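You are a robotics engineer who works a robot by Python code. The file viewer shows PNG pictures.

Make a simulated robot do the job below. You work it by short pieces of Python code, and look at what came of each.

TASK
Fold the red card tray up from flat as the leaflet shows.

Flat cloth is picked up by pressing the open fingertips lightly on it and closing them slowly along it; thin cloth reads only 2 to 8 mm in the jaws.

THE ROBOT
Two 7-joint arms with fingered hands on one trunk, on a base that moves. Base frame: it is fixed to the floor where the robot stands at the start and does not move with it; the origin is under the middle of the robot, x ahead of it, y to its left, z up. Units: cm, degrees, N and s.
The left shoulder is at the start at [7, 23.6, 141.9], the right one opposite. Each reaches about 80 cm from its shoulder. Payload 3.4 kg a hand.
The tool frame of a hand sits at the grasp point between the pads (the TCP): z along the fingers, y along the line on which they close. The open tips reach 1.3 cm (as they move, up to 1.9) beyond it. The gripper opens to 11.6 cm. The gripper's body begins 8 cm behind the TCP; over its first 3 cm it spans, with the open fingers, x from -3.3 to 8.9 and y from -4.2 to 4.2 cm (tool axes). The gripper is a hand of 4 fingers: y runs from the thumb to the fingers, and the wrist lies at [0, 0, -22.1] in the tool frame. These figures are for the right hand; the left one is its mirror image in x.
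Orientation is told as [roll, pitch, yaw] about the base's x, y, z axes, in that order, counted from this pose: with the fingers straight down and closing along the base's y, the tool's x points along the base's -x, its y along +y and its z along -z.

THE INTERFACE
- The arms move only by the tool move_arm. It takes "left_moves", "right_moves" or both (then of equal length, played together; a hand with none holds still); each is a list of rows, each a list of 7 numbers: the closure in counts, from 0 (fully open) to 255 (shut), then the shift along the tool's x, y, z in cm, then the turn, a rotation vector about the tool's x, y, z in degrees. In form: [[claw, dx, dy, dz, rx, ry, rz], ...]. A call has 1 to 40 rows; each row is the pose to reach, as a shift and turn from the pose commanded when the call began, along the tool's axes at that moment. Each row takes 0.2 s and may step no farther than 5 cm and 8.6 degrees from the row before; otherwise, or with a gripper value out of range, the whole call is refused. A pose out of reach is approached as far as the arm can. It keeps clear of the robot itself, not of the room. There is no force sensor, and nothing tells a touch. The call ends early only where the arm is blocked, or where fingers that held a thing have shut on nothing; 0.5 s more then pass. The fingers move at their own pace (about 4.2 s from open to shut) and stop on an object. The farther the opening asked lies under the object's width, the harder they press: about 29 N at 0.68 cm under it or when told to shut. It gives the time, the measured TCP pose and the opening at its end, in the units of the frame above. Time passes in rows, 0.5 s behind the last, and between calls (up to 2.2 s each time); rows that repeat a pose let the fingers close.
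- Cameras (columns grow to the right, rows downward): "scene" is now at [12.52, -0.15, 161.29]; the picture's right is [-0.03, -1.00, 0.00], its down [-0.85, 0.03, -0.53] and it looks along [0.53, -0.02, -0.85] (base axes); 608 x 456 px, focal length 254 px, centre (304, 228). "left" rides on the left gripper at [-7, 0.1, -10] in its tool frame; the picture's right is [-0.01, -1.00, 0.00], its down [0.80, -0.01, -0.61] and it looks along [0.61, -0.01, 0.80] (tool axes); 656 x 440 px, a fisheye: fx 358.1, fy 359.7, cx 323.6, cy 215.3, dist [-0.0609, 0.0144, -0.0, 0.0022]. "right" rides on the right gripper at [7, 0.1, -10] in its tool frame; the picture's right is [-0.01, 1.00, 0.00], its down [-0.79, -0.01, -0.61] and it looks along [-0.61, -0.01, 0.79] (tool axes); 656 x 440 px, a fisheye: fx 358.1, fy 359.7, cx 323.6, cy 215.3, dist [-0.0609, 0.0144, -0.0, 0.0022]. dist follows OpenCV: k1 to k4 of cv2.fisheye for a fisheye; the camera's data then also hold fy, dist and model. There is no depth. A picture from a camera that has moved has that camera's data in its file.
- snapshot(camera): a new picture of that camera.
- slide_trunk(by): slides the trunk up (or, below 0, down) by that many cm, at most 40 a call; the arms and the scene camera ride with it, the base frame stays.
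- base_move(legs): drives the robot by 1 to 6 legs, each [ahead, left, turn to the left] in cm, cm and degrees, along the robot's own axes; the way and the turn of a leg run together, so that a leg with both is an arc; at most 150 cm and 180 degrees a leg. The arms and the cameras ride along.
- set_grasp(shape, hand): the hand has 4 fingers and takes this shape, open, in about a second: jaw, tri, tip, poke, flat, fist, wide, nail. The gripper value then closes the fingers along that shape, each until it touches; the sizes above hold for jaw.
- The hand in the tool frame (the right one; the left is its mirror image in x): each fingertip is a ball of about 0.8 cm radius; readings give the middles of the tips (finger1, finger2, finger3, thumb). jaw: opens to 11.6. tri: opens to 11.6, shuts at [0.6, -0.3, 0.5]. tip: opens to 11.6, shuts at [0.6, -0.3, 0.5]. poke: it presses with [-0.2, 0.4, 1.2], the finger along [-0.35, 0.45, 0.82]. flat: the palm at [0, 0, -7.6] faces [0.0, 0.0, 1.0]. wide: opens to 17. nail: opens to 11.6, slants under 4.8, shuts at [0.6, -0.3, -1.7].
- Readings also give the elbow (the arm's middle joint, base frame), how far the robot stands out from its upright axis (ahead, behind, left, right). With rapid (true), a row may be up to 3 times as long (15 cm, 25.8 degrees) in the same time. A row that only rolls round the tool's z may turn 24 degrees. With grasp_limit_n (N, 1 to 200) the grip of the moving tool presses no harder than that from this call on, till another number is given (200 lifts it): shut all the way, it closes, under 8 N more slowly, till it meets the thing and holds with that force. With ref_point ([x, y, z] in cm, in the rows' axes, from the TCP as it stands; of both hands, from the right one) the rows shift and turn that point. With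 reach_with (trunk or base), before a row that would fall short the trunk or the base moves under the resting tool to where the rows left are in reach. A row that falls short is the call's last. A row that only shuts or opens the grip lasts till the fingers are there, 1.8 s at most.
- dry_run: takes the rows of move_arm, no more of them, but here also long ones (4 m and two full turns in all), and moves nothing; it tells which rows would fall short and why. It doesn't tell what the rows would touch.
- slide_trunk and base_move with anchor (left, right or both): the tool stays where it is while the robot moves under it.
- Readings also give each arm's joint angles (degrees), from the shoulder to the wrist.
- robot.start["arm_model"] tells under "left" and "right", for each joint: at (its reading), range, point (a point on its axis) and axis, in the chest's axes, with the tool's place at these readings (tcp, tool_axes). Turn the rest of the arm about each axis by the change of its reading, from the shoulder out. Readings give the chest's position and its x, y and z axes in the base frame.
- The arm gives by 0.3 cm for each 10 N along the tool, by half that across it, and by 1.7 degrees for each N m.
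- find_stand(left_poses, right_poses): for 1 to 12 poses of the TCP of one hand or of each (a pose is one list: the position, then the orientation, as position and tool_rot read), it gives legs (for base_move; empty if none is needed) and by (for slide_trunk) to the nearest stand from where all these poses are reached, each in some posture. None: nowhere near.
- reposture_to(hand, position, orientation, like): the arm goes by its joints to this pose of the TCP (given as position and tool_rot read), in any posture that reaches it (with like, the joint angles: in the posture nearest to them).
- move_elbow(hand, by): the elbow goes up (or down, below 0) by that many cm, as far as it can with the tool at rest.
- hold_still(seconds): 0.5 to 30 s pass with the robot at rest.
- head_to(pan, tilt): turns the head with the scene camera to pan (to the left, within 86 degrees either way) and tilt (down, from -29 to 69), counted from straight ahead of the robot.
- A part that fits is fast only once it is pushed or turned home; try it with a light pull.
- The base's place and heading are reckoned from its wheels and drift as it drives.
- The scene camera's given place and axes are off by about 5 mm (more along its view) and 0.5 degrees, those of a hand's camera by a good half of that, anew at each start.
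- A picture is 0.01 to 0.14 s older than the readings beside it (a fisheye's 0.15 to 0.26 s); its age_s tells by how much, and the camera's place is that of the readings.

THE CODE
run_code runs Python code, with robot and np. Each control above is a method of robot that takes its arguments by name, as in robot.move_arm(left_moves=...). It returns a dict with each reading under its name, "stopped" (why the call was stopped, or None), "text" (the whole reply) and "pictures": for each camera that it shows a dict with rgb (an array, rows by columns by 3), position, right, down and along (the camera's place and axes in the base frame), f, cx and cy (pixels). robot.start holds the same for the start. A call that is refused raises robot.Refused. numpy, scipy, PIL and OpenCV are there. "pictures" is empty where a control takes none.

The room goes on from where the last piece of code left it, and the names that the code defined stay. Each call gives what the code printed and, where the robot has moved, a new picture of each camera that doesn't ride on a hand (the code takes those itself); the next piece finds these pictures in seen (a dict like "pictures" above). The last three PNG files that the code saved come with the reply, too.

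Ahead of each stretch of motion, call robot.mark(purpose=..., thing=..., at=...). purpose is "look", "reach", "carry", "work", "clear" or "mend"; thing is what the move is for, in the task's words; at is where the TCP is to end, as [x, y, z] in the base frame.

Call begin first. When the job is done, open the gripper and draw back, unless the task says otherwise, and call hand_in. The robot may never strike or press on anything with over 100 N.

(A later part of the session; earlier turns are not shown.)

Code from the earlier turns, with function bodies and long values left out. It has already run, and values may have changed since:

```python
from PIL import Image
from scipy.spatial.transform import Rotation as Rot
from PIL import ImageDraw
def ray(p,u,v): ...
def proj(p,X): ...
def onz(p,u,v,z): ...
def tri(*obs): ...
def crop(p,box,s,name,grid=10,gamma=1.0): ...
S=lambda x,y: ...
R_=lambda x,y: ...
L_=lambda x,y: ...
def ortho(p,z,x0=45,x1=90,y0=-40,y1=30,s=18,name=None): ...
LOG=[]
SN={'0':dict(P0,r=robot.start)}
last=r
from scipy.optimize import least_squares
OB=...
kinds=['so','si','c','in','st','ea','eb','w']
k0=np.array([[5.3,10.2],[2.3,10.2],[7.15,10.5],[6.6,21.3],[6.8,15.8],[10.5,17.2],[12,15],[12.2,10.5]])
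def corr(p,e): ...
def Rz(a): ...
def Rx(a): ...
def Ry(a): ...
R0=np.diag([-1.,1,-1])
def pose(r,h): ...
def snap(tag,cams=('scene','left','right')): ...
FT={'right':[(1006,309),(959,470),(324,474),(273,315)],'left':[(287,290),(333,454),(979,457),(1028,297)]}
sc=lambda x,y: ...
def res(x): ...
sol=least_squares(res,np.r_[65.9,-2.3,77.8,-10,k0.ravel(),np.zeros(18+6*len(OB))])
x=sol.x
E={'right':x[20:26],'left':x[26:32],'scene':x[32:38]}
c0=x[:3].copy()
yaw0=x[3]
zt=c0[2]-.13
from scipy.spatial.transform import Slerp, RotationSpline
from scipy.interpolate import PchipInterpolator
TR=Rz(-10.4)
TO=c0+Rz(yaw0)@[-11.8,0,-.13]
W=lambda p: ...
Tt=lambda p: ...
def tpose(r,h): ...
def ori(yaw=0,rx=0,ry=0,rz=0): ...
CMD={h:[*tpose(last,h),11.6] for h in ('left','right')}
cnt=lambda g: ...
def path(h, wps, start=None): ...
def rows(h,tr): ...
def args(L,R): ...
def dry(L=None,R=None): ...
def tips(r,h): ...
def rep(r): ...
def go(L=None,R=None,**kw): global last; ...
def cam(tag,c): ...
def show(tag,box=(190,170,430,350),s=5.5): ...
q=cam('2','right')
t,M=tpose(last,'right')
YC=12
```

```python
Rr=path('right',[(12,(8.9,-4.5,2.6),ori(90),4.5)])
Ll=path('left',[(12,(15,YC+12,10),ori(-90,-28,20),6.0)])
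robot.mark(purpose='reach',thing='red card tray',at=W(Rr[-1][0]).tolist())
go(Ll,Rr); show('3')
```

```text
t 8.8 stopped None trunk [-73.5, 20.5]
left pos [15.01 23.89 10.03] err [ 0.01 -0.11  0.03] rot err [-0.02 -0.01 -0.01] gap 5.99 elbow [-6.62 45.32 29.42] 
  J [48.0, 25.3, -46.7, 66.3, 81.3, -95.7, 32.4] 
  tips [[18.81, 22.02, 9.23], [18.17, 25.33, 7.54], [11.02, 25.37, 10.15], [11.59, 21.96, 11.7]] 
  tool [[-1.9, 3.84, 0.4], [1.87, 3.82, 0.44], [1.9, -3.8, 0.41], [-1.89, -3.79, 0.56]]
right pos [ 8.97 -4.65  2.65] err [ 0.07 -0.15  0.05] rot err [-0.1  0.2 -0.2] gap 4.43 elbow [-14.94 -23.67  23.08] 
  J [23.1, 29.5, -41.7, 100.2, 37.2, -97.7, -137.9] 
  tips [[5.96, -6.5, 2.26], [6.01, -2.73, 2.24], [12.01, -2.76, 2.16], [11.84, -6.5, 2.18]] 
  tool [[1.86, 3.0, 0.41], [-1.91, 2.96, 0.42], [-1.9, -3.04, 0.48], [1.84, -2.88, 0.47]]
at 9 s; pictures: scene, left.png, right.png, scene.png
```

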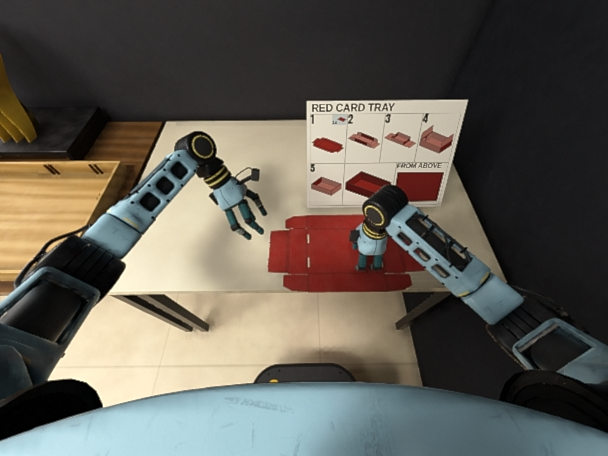

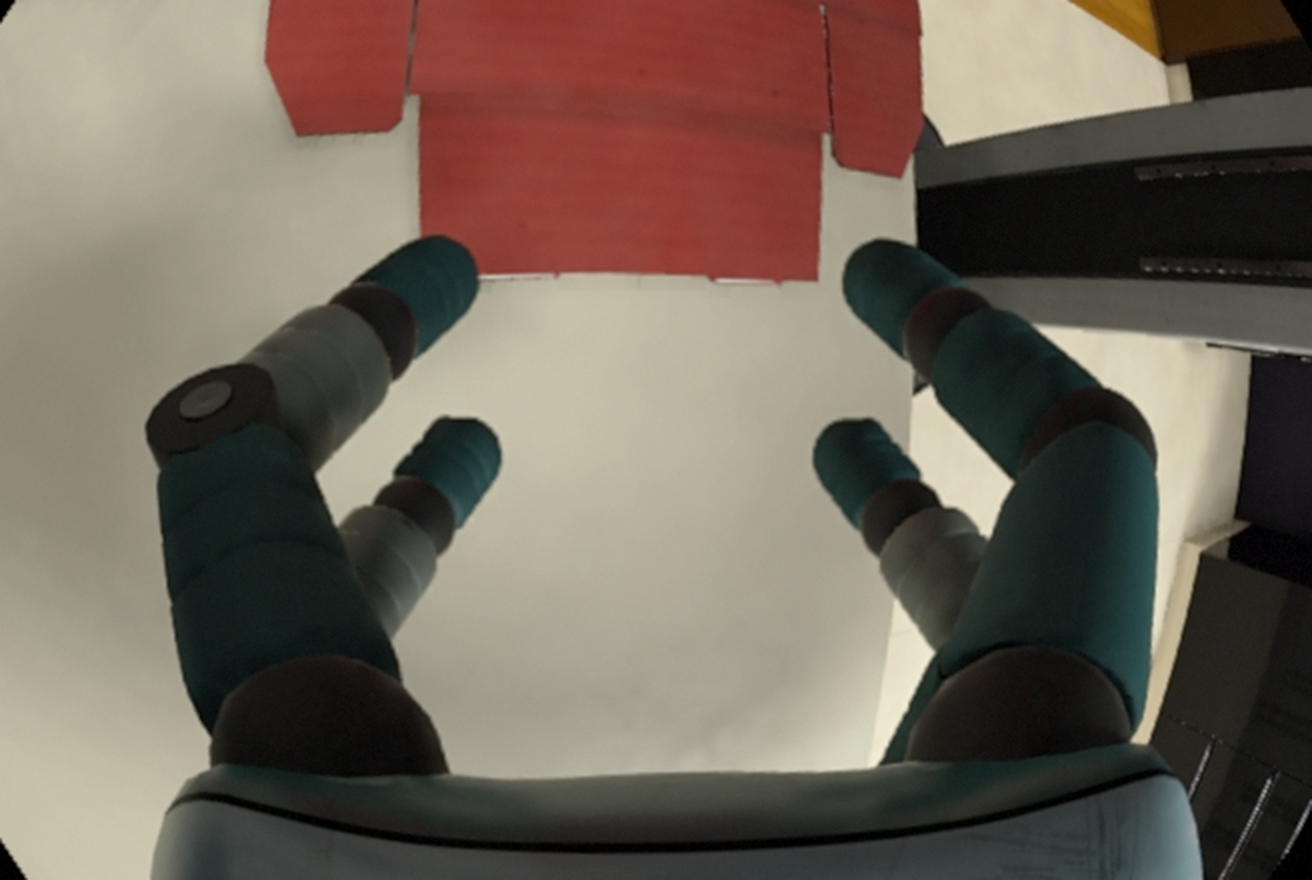

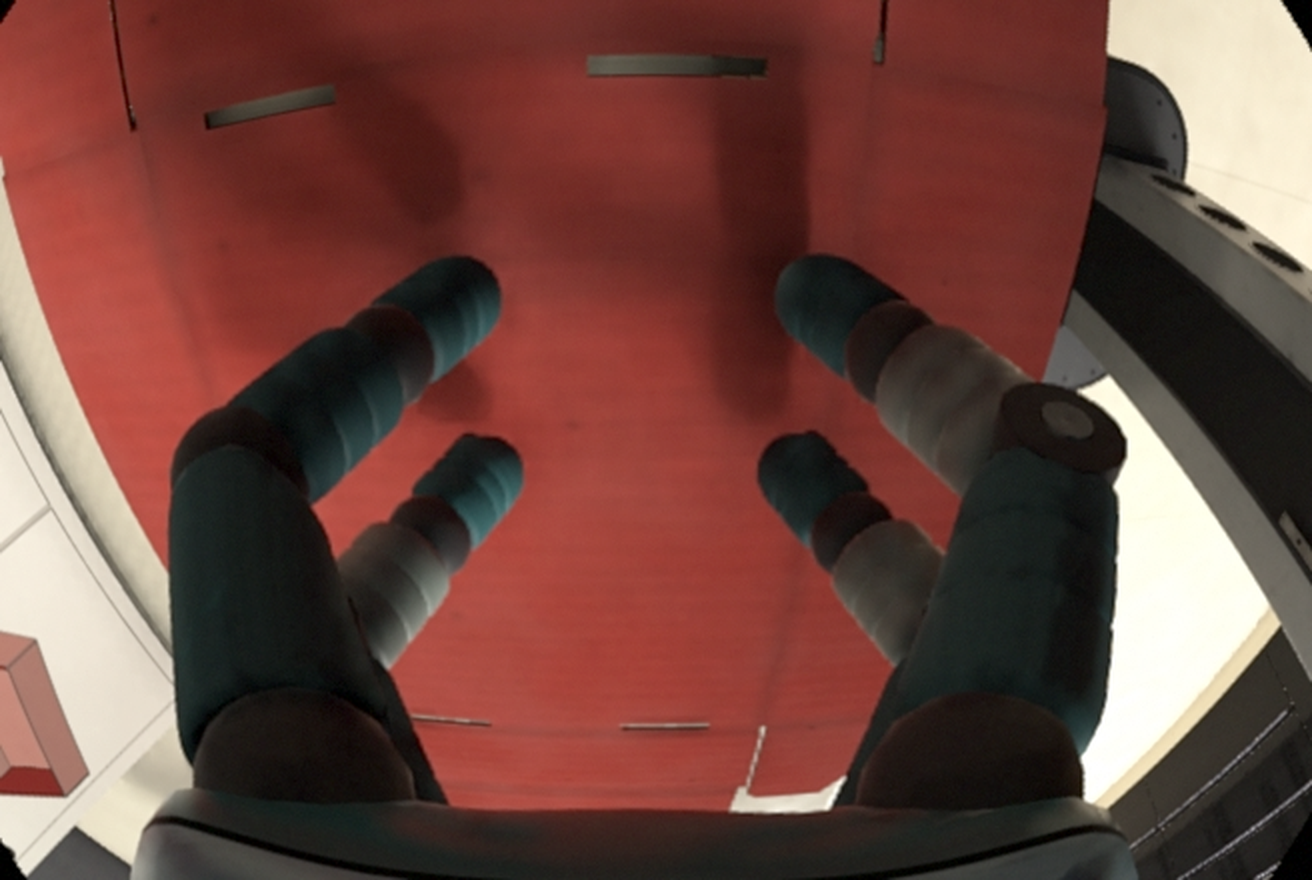

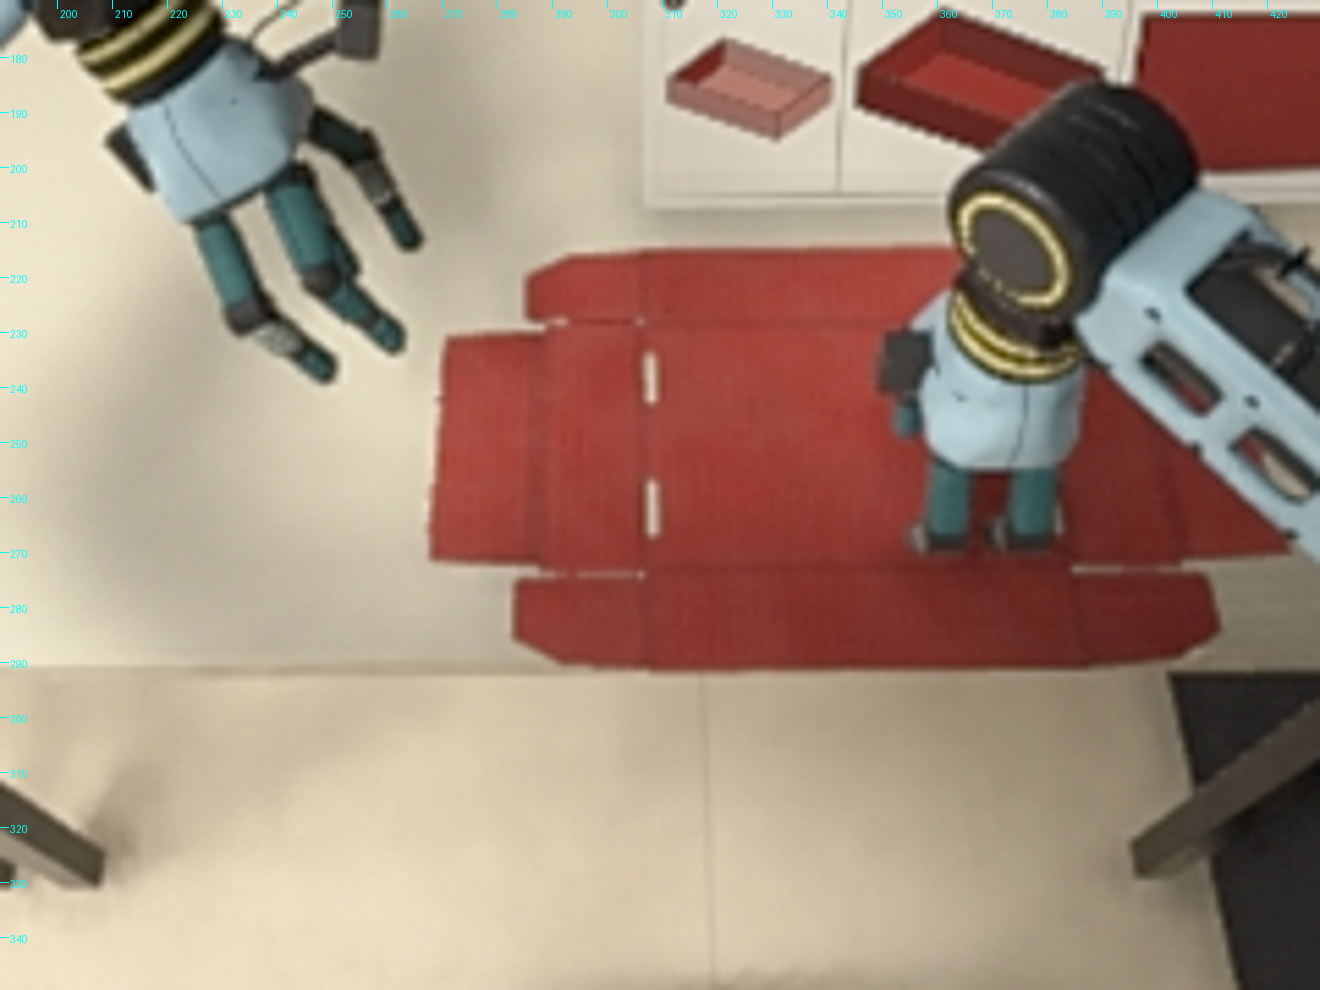

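```python
OB[('3','right')]=[('so',1,-1,205,121),('si',1,-1,335,94),('si',-1,-1,587,66),('so',-1,-1,767,67),('c',1,-1,133,130),('c',-1,-1,879,64),('c',-1,1,763,727),('si',-1,1,621,727),('so',-1,1,709,726),('si',1,1,491,724)]
OB[('3','left')]=[('ea',1,1,297,136),('eb',1,1,265,62),('ea',-1,1,902,178),('st',1,1,419,96),('st',-1,1,822,132),('in',-1,1,818,281)]
sol=least_squares(res,np.r_[65.9,-2.3,77.8,-10,k0.ravel(),np.zeros(18+6*len(OB))],loss='soft_l1',f_scale=2)
x=sol.x;print(Tt(x[:3]),x[3]+10.4,dict(zip(kinds,x[4:20].reshape(8,2))),x[20:].reshape(-1,6),np.std(sol.fun),sep='\n')
E={'right':x[20:26],'left':x[26:32],'scene':x[32:38]}
print([onz(cam('3','left'),u/2-.5,v/2-.5,0) for u,v in [(917,200),(917,240),(912,420),(893,600)]])
print([onz(cam('3','scene'),190+u/5.5-.5,170+v/5.5-.5,0) for u,v in [(100,660),(100,674),(1250,655),(1250,672)]])
```

```text
[11.85 -0.02  0.25]
-0.17786581840304194
{'so': array([ 5.27, 10.14]), 'si': array([ 2.28, 10.13]), 'c': array([ 7.24, 10.39]), 'in': array([ 6.53, 21.32]), 'st': array([ 6.89, 15.87]), 'ea': array([10.55, 17.05]), 'eb': array([11.83, 14.57]), 'w': array([12.26, 10.34])}
[[ 0.19 -0.28  0.05  0.02  0.34 -0.07]
 [-0.18  0.23  0.13  0.04 -0.07  0.28]
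 [-0.03 -0.16 -0.43  0.21 -0.37 -0.42]
 [-0.07  0.09 -0.24  0.05  0.05 -0.01]
 [-0.01 -0.    0.18 -0.02 -0.05 -0.06]
 [-0.21 -0.2  -0.02  0.06 -0.02 -0.13]
 [ 0.08  0.14 -0.11  0.    0.04  0.06]
 [-0.   -0.01 -0.02  0.01 -0.01 -0.02]
 [ 0.01 -0.03  0.04 -0.04  0.01  0.06]
 [ 0.09 -0.03  0.2  -0.03 -0.01  0.11]]
0.6941627022433888
[array([ 0.38, 17.69,  0.  ]), array([ 0.43, 19.31,  0.  ]), array([ 0.51, 26.4 ,  0.  ]), array([ 0.66, 33.95,  0.  ])]
[array([ 0.7 , 36.64,  0.  ]), array([ 0.02, 36.51,  0.  ]), array([  0.22, -18.19,   0.  ]), array([ -0.6 , -17.99,   0.  ])]
at 9 s; pictures: none, as the robot has not moved
```

```python
Rr=path('right',[(4,(8.9,-4.5,1.15),None,None)])
robot.mark(purpose='reach',thing='red card tray',at=W(Rr[-1][0]).tolist())
go(None,Rr); show('4')
```

```text
t 9.9 stopped None trunk [-73.5, 20.5]
left pos [15.02 23.9   9.97] err [ 0.02 -0.1  -0.03] rot err [-0.1  -0.11  0.14] gap 5.99 elbow [-6.62 45.32 29.42] 
  J [48.0, 25.2, -46.7, 66.1, 81.3, -95.7, 32.3] 
  tips [[18.82, 22.04, 9.18], [18.18, 25.35, 7.48], [11.02, 25.37, 10.08], [11.6, 21.96, 11.63]] 
  tool [[-1.9, 3.84, 0.4], [1.87, 3.82, 0.44], [1.9, -3.8, 0.41], [-1.89, -3.79, 0.56]]
right pos [ 8.82 -4.54  1.7 ] err [-0.08 -0.04  0.55] rot err [-0.3 -0.2 -0.1] gap 4.46 elbow [-15.02 -23.46  23.02] 
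  J [22.9, 29.2, -42.4, 98.7, 36.3, -96.0, -138.1] 
  tips [[5.82, -6.39, 1.29], [5.87, -2.62, 1.26], [11.87, -2.65, 1.22], [11.7, -6.38, 1.25]] 
  tool [[1.86, 3.0, 0.41], [-1.91, 2.96, 0.42], [-1.9, -3.04, 0.48], [1.84, -2.88, 0.47]]
at 10 s; pictures: scene, left.png, right.png, scene.png
```

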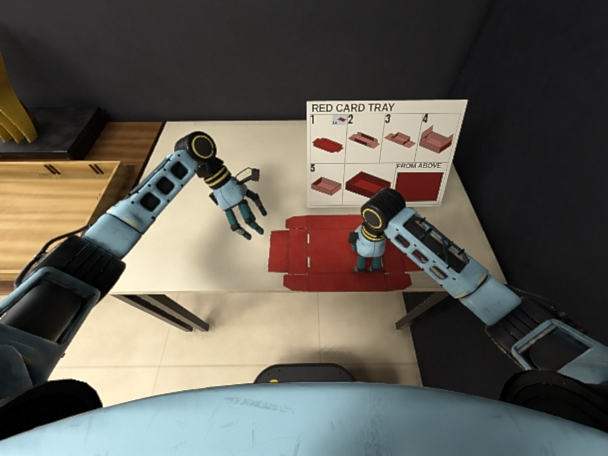

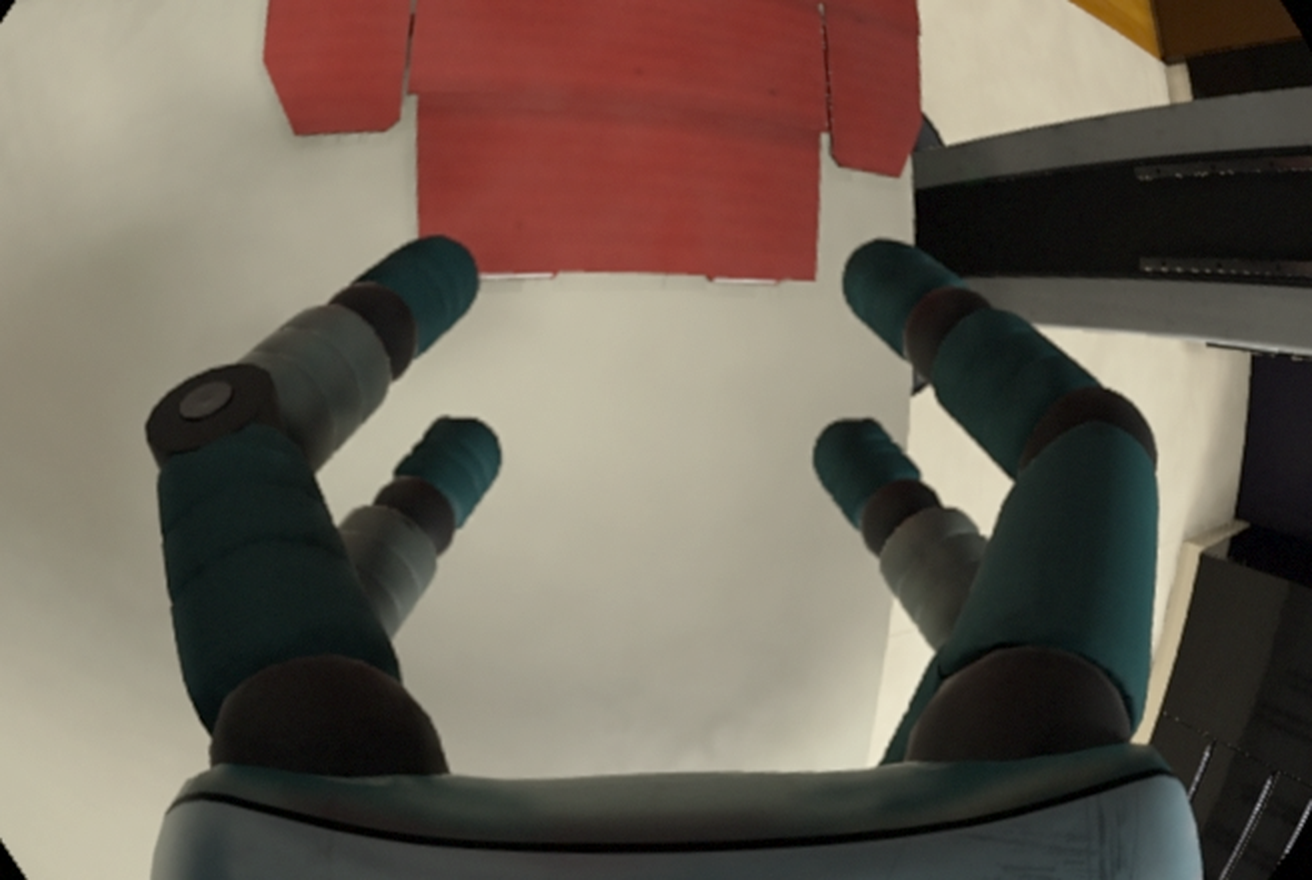

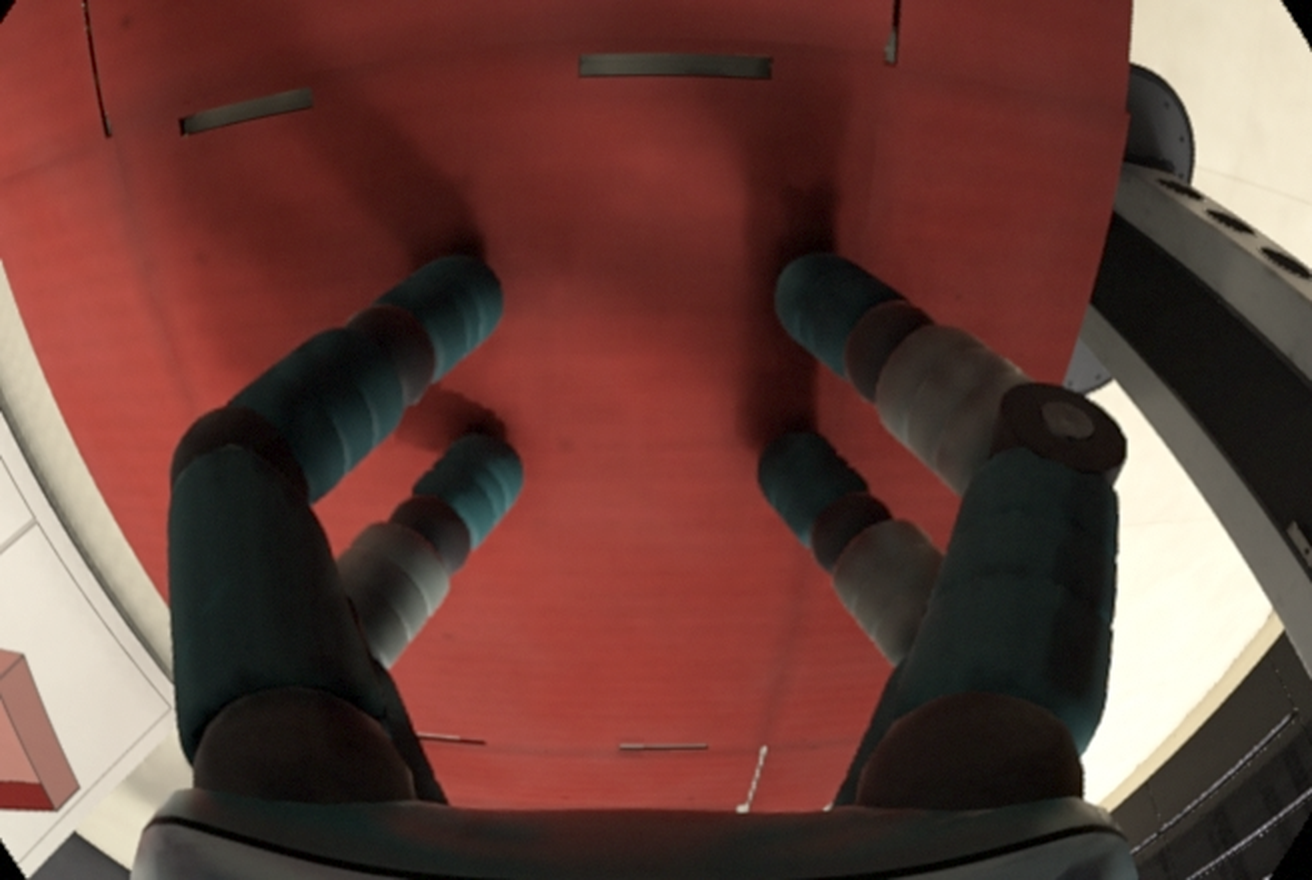

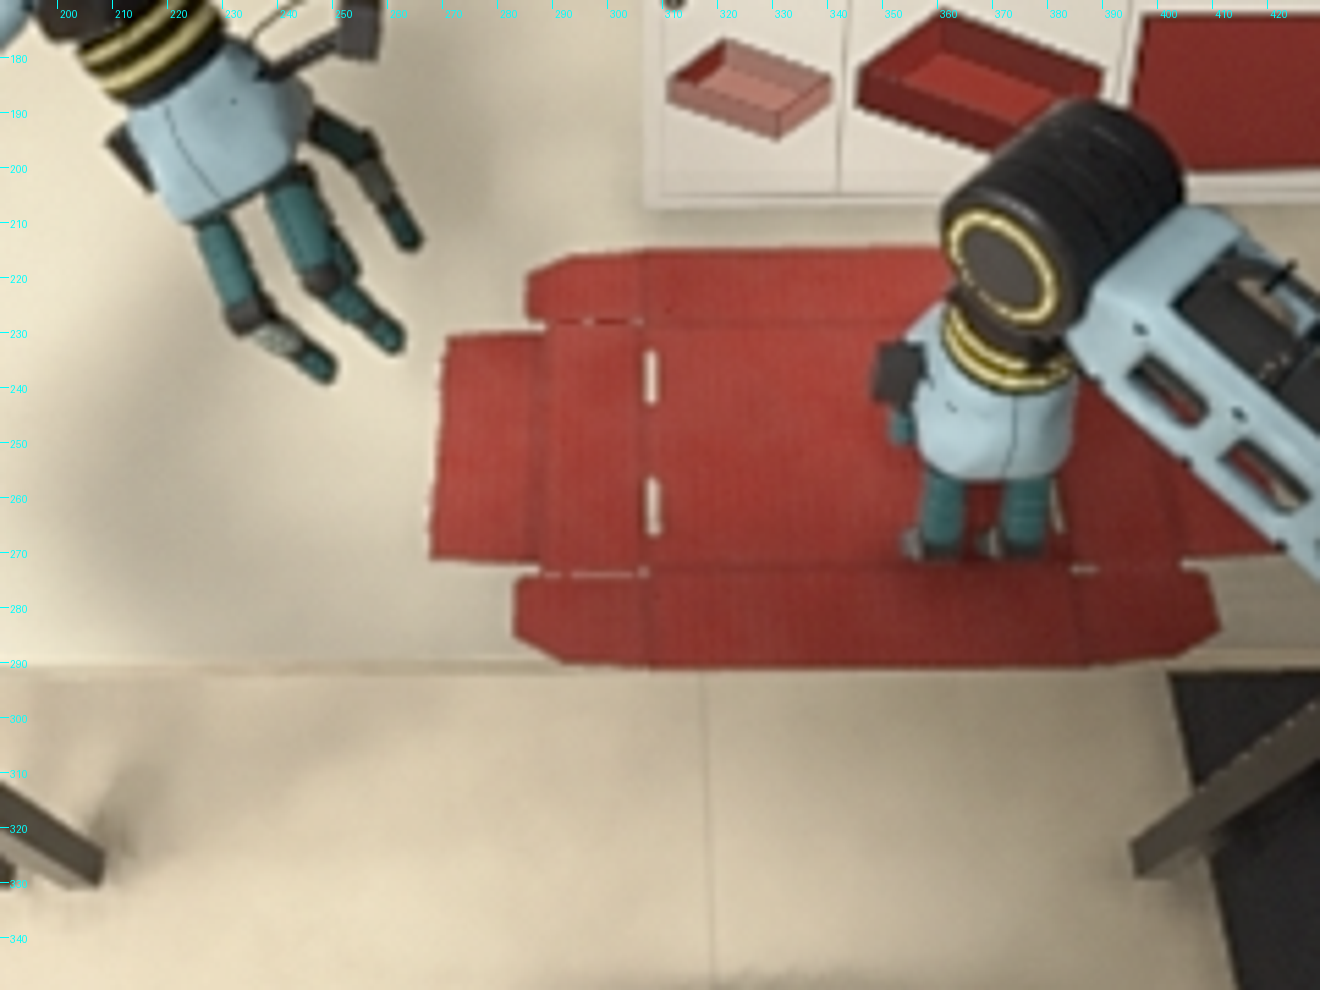

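```python
Rr=path('right',[(1,(8.8,-4.35,1.45),None,None),(6,(6.4,-0.5,1.45),None,None)])
robot.mark(purpose='carry',thing='red card tray',at=W((1.4,7.5,1.45)).tolist())
go(None,Rr); show('5')
```

```text
t 12.0 stopped None trunk [-73.5, 20.5]
left pos [15.   23.97 10.  ] err [ 0.   -0.03  0.  ] rot err [-0.01 -0.09  0.14] gap 5.99 elbow [-6.62 45.32 29.42] 
  J [48.0, 25.2, -46.7, 66.2, 81.3, -95.7, 32.4] 
  tips [[18.8, 22.11, 9.2], [18.16, 25.42, 7.51], [11.0, 25.44, 10.12], [11.58, 22.03, 11.66]] 
  tool [[-1.9, 3.84, 0.4], [1.87, 3.82, 0.44], [1.9, -3.8, 0.41], [-1.89, -3.79, 0.56]]
right pos [ 6.44 -0.7   1.75] err [ 0.04 -0.2   0.3 ] rot err [ 0.1 -0.  -0.4] gap 4.52 elbow [-15.93 -21.94  21.75] 
  J [20.8, 25.3, -44.8, 102.2, 32.5, -98.5, -133.2] 
  tips [[3.41, -2.57, 1.31], [3.46, 1.23, 1.31], [9.59, 1.18, 1.27], [9.58, -2.69, 1.2]] 
  tool [[1.89, 3.02, 0.44], [-1.91, 3.0, 0.45], [-1.91, -3.13, 0.49], [1.96, -3.15, 0.55]]
at 12 s; pictures: scene, left.png, right.png, scene.png
```

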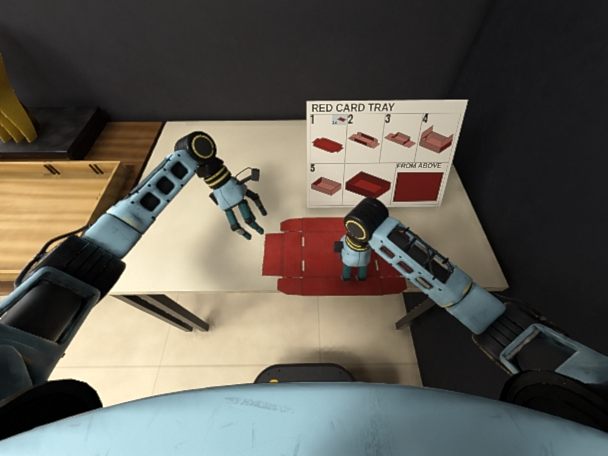

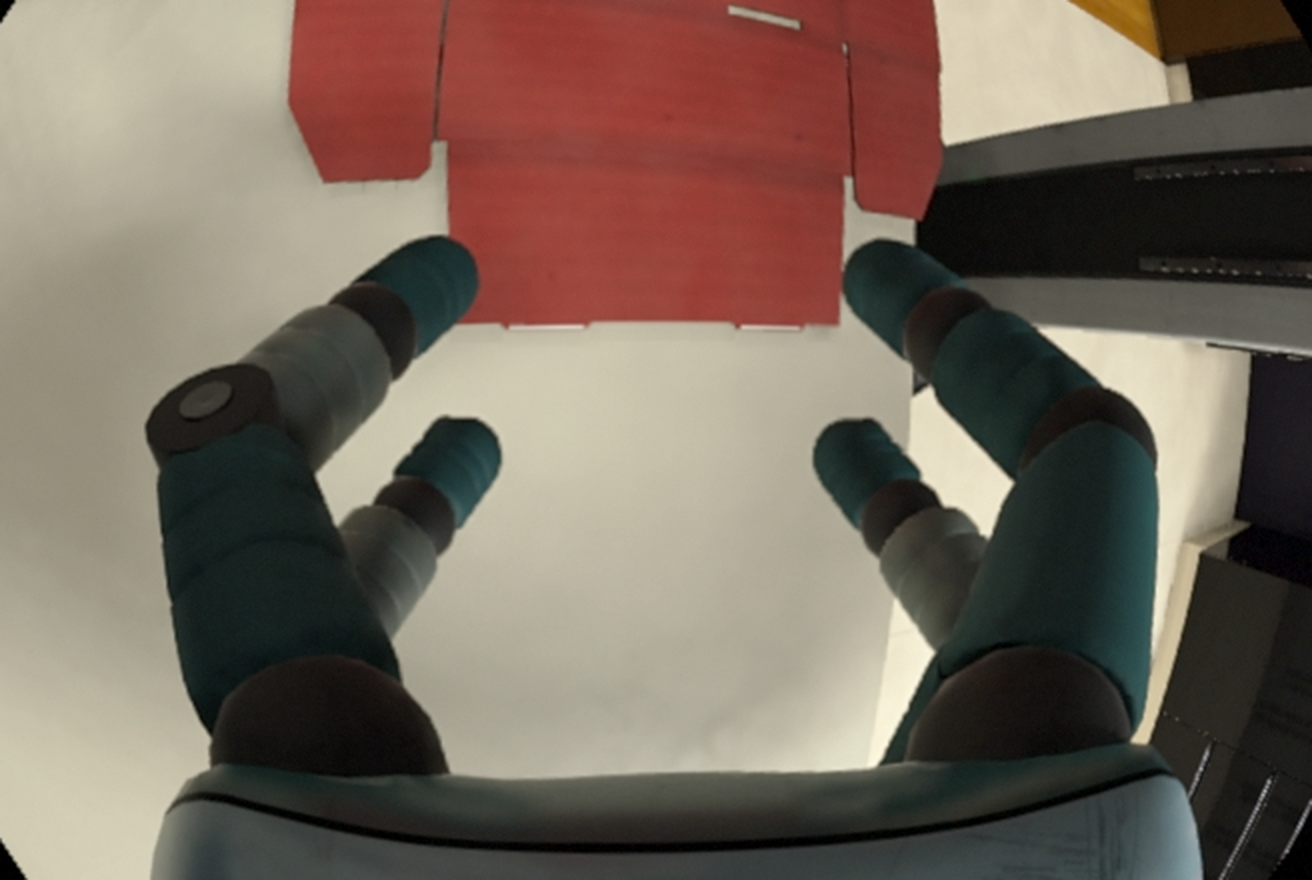

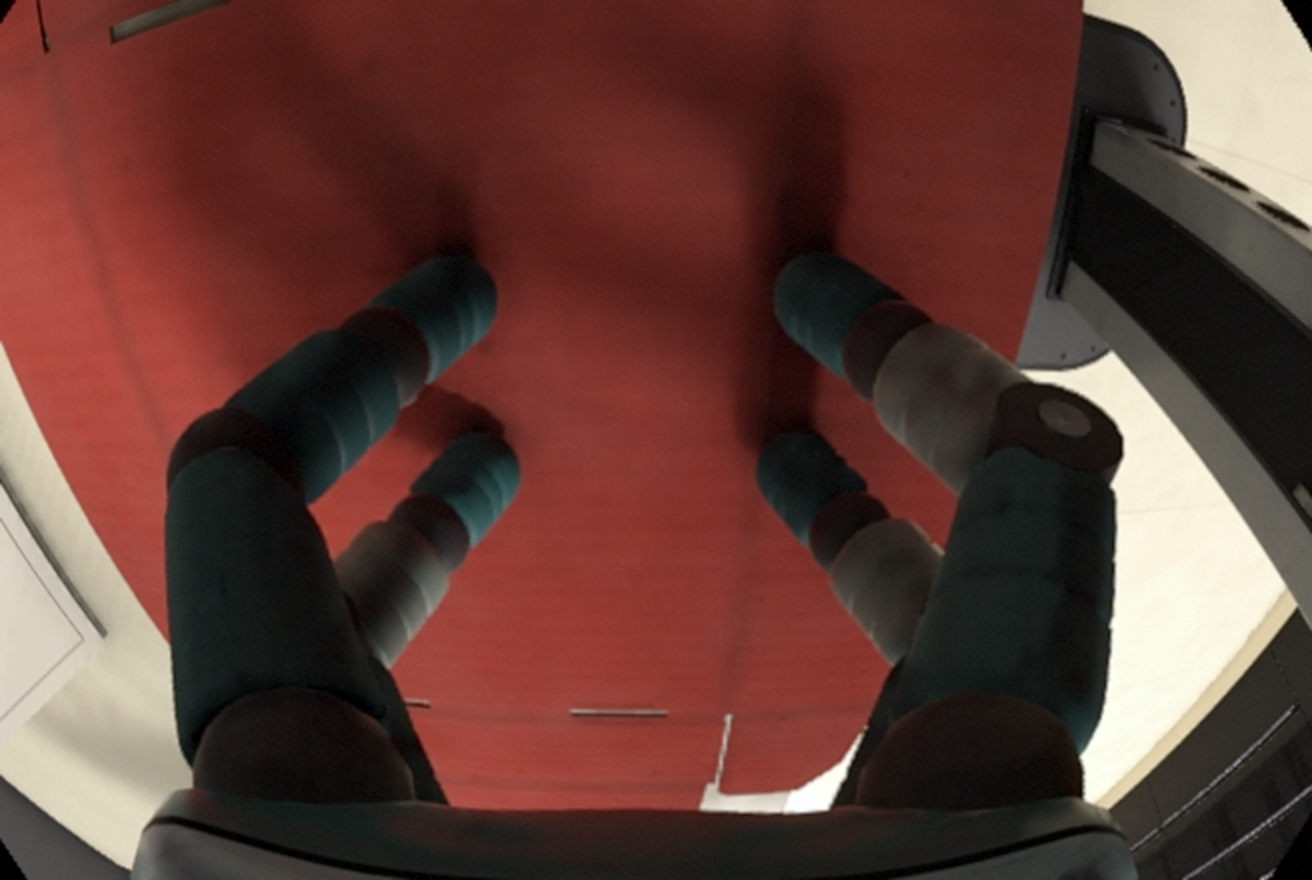

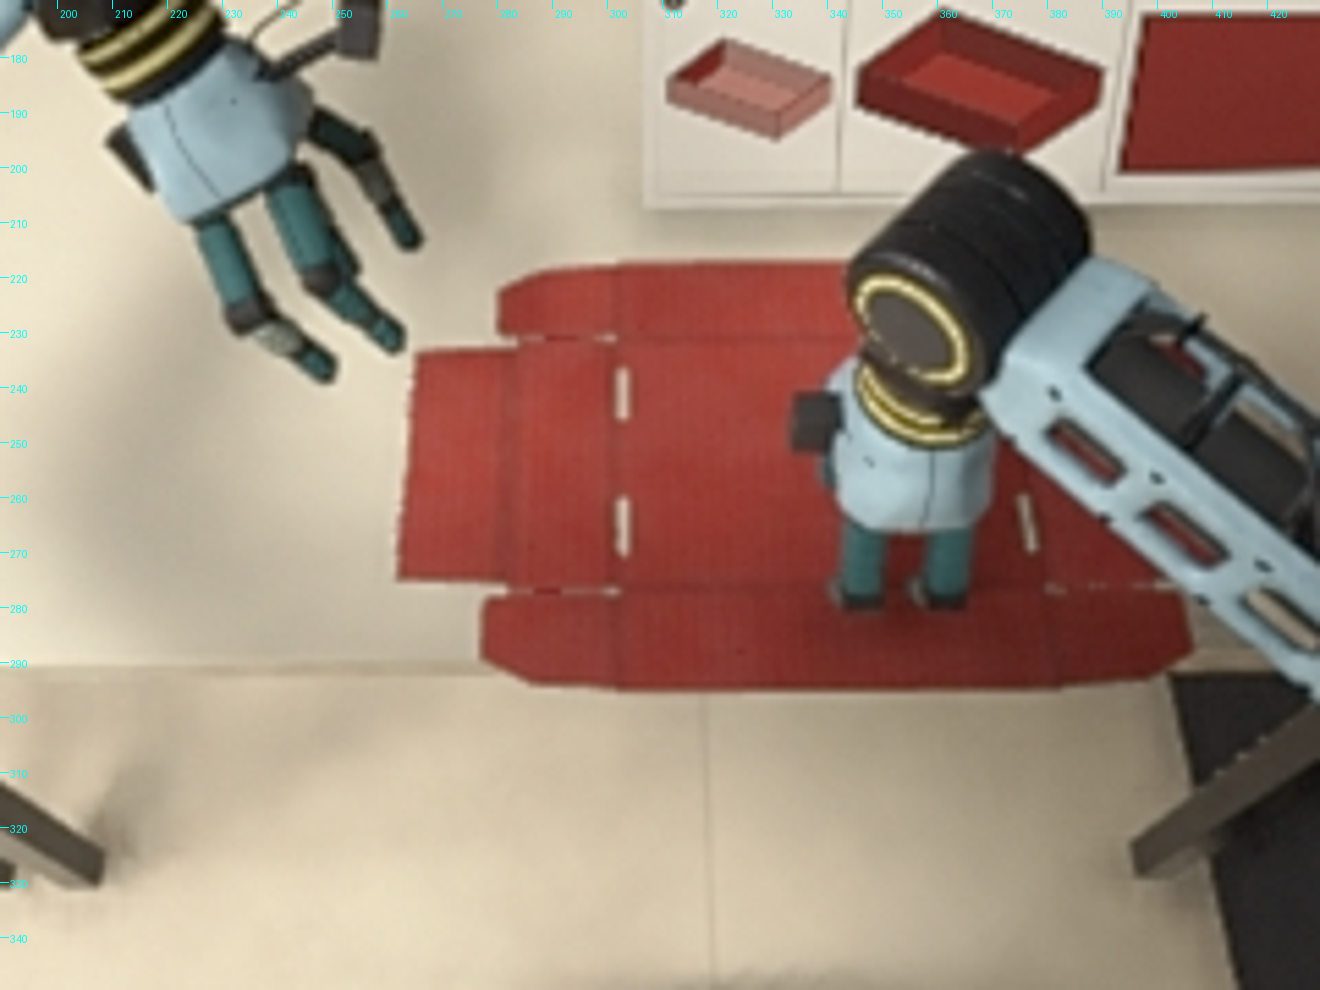

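```python
KK=dict(zip(kinds,x[4:20].reshape(8,2)))
def fitflat(tag,obs,z=None):
    def f(v):
        o=[]
        for c,L in obs.items():
            X=np.array([[KK[k][0]*sx,KK[k][1]*sy,0] for k,sx,sy,_,_ in L])@Rz(v[3]).T+[v[0],v[1],v[2] if z is None else z]
            o+=list((proj(cam(tag,c),X)-np.array([[u/2-.5,w/2-.5] for *_,u,w in L])).ravel())
        return o
    s=least_squares(f,[8,5,.3,0]);return s.x,round(float(np.std(s.fun)),2)
ss=lambda u,v:((190+u/5.5)*2,(170+v/5.5)*2)
o5={'left':[('ea',1,1,324,183),('eb',1,1,288,103),('ea',-1,1,922,219),('st',1,1,447,141),('st',-1,1,844,176),('in',-1,1,839,325),('si',-1,1,728,10),('so',-1,1,801,25),('c',-1,1,845,43)],
'right':[('so',1,-1,110,35),('c',1,-1,46,52),('si',-1,1,571,713),('so',-1,1,667,713),('c',-1,1,729,714),('si',1,1,430,704)],
'scene':[('so',1,1,*ss(622,367)),('so',-1,1,*ss(623,557)),('so',-1,-1,*ss(1033,553)),('in',1,1,*ss(415,353)),('in',-1,1,*ss(397,580))]}
for c in o5: print(c,fitflat('5',{c:o5[c]}))
for tag,h,L in (('3','left',(('pip',206,399,-2.95),('dip',372,331,-1.9),('tip',438,279,-1.9))),('3','right',(('pip',1068,421,2.95),('dip',890,349,1.9),('tip',818,297,1.9))),('2','right',(('pip',1096,432,2.95),('dip',1024,358,1.9),('tip',1006,309,1.9)))):
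  q=cam(tag,h);t,M=tpose(SN[tag]['r'],h)
  for nm,u,v,xx in L:
    o,d=ray(q,u/2,v/2);o=M.T@(o-t);d=M.T@d;print(tag,h,nm,o+d*(xx-o[0])/d[0])
crop(SN['5']['left'],(150,105,270,280),6,'a.png',gamma=.5)
```

```text
left (array([11.01,  1.61,  0.39, -0.16]), 0.51)
right (array([10.89,  1.39,  0.31, -0.02]), 0.28)
scene (array([10.78,  1.45,  0.34, -0.36]), 0.3)
3 left pip [-2.95  5.19 -4.44]
3 left dip [-1.9   4.37 -1.19]
3 left tip [-1.9   3.76  0.53]
3 right pip [ 2.95  5.15 -4.09]
3 right dip [ 1.9   4.01 -0.88]
3 right tip [1.9  3.23 0.77]
2 right pip [ 2.95  5.16 -4.53]
2 right dip [ 1.9   6.07 -1.27]
2 right tip [1.9  6.52 0.39]
at 12 s; pictures: a.png
```

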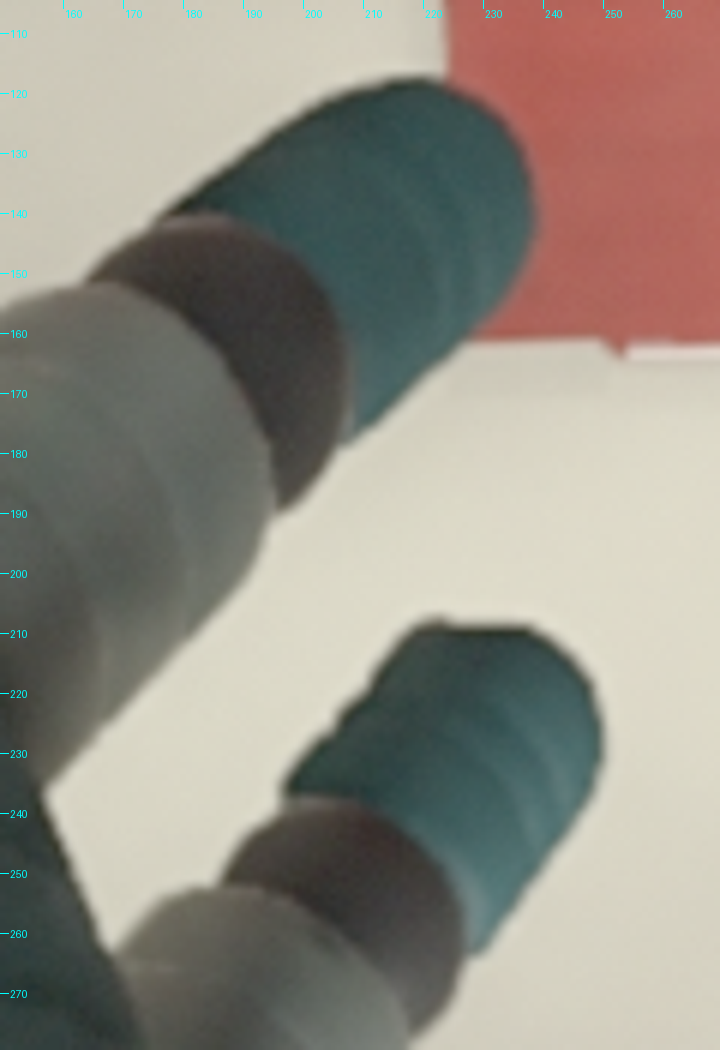

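```python
TC=np.array([10.92,1.47]); ZC=.3
def at(tip,M,f): return np.array(tip,float)-M@np.array(f,float)
Mn=lambda s:Ry(-s)@Rx(-15)@Ry(17)@ori(-90)
f3=(1.9,-3.8,.45); Yl=TC[1]+7.5
Rr=path('right',[(2,(6.8,-.7,2.5),None,None),(4,(12.8,-2.9,2.5),None,None),(3,(13.2,-3.0,1.25),None,None)])
Ll=path('left',[(11,at((-3.4,Yl+.5,3),Mn(50),f3),Mn(50),None),(3,at((-2.7,Yl,-1.0),Mn(50),f3),None,None),(3,at((-1.25,Yl,-1.05),Mn(50),f3),None,None)])
dry(Ll,Rr)
robot.mark(purpose='reach',thing='near long wall of the red card tray',at=W(Ll[-1][0]).tolist())
go(Ll,Rr); show('6')
```

```text
DRY every row is in reach
left fingertips at the last pose, as now bent (base frame): [[59.4, 4.1, 81.6], [60.8, 7.5, 80.9], [54.7, 9.2, 76.7], [53.3, 5.7, 77.3]]
right fingertips at the last pose, as now bent (base frame): [[63.4, -6.5, 78.6], [64.1, -2.8, 78.6], [70.1, -3.9, 78.6], [69.4, -7.6, 78.6]]
t 16.1 stopped None trunk [-73.5, 20.5]
left pos [1.29 6.93 1.87] err [-0.01 -0.03  0.14] rot err [-0.03 -0.02 -0.1 ] gap 6.0 elbow [-15.29  42.48  21.27] 
  J [26.1, 20.7, -82.8, 109.4, -2.0, -73.6, 78.2] 
  tips [[4.31, 4.7, 3.98], [5.07, 8.33, 3.31], [-1.27, 8.96, -0.88], [-1.94, 5.26, -0.36]] 
  tool [[-1.9, 3.84, 0.4], [1.87, 3.82, 0.44], [1.9, -3.8, 0.41], [-1.89, -3.79, 0.56]]
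right pos [13.09 -3.03  1.74] err [-0.11 -0.03  0.49] rot err [-0.   0.  -0.3] gap 4.47 elbow [-12.06 -20.42  23.45] 
  J [29.9, 22.7, -43.2, 86.7, 35.9, -95.1, -141.6] 
  tips [[9.93, -4.97, 1.19], [10.03, -1.15, 1.32], [16.3, -1.22, 1.26], [16.09, -4.97, 1.2]] 
  tool [[1.95, 3.15, 0.55], [-1.87, 3.07, 0.42], [-1.83, -3.2, 0.48], [1.92, -3.01, 0.54]]
at 16 s; pictures: scene, left.png, right.png, scene.png
```

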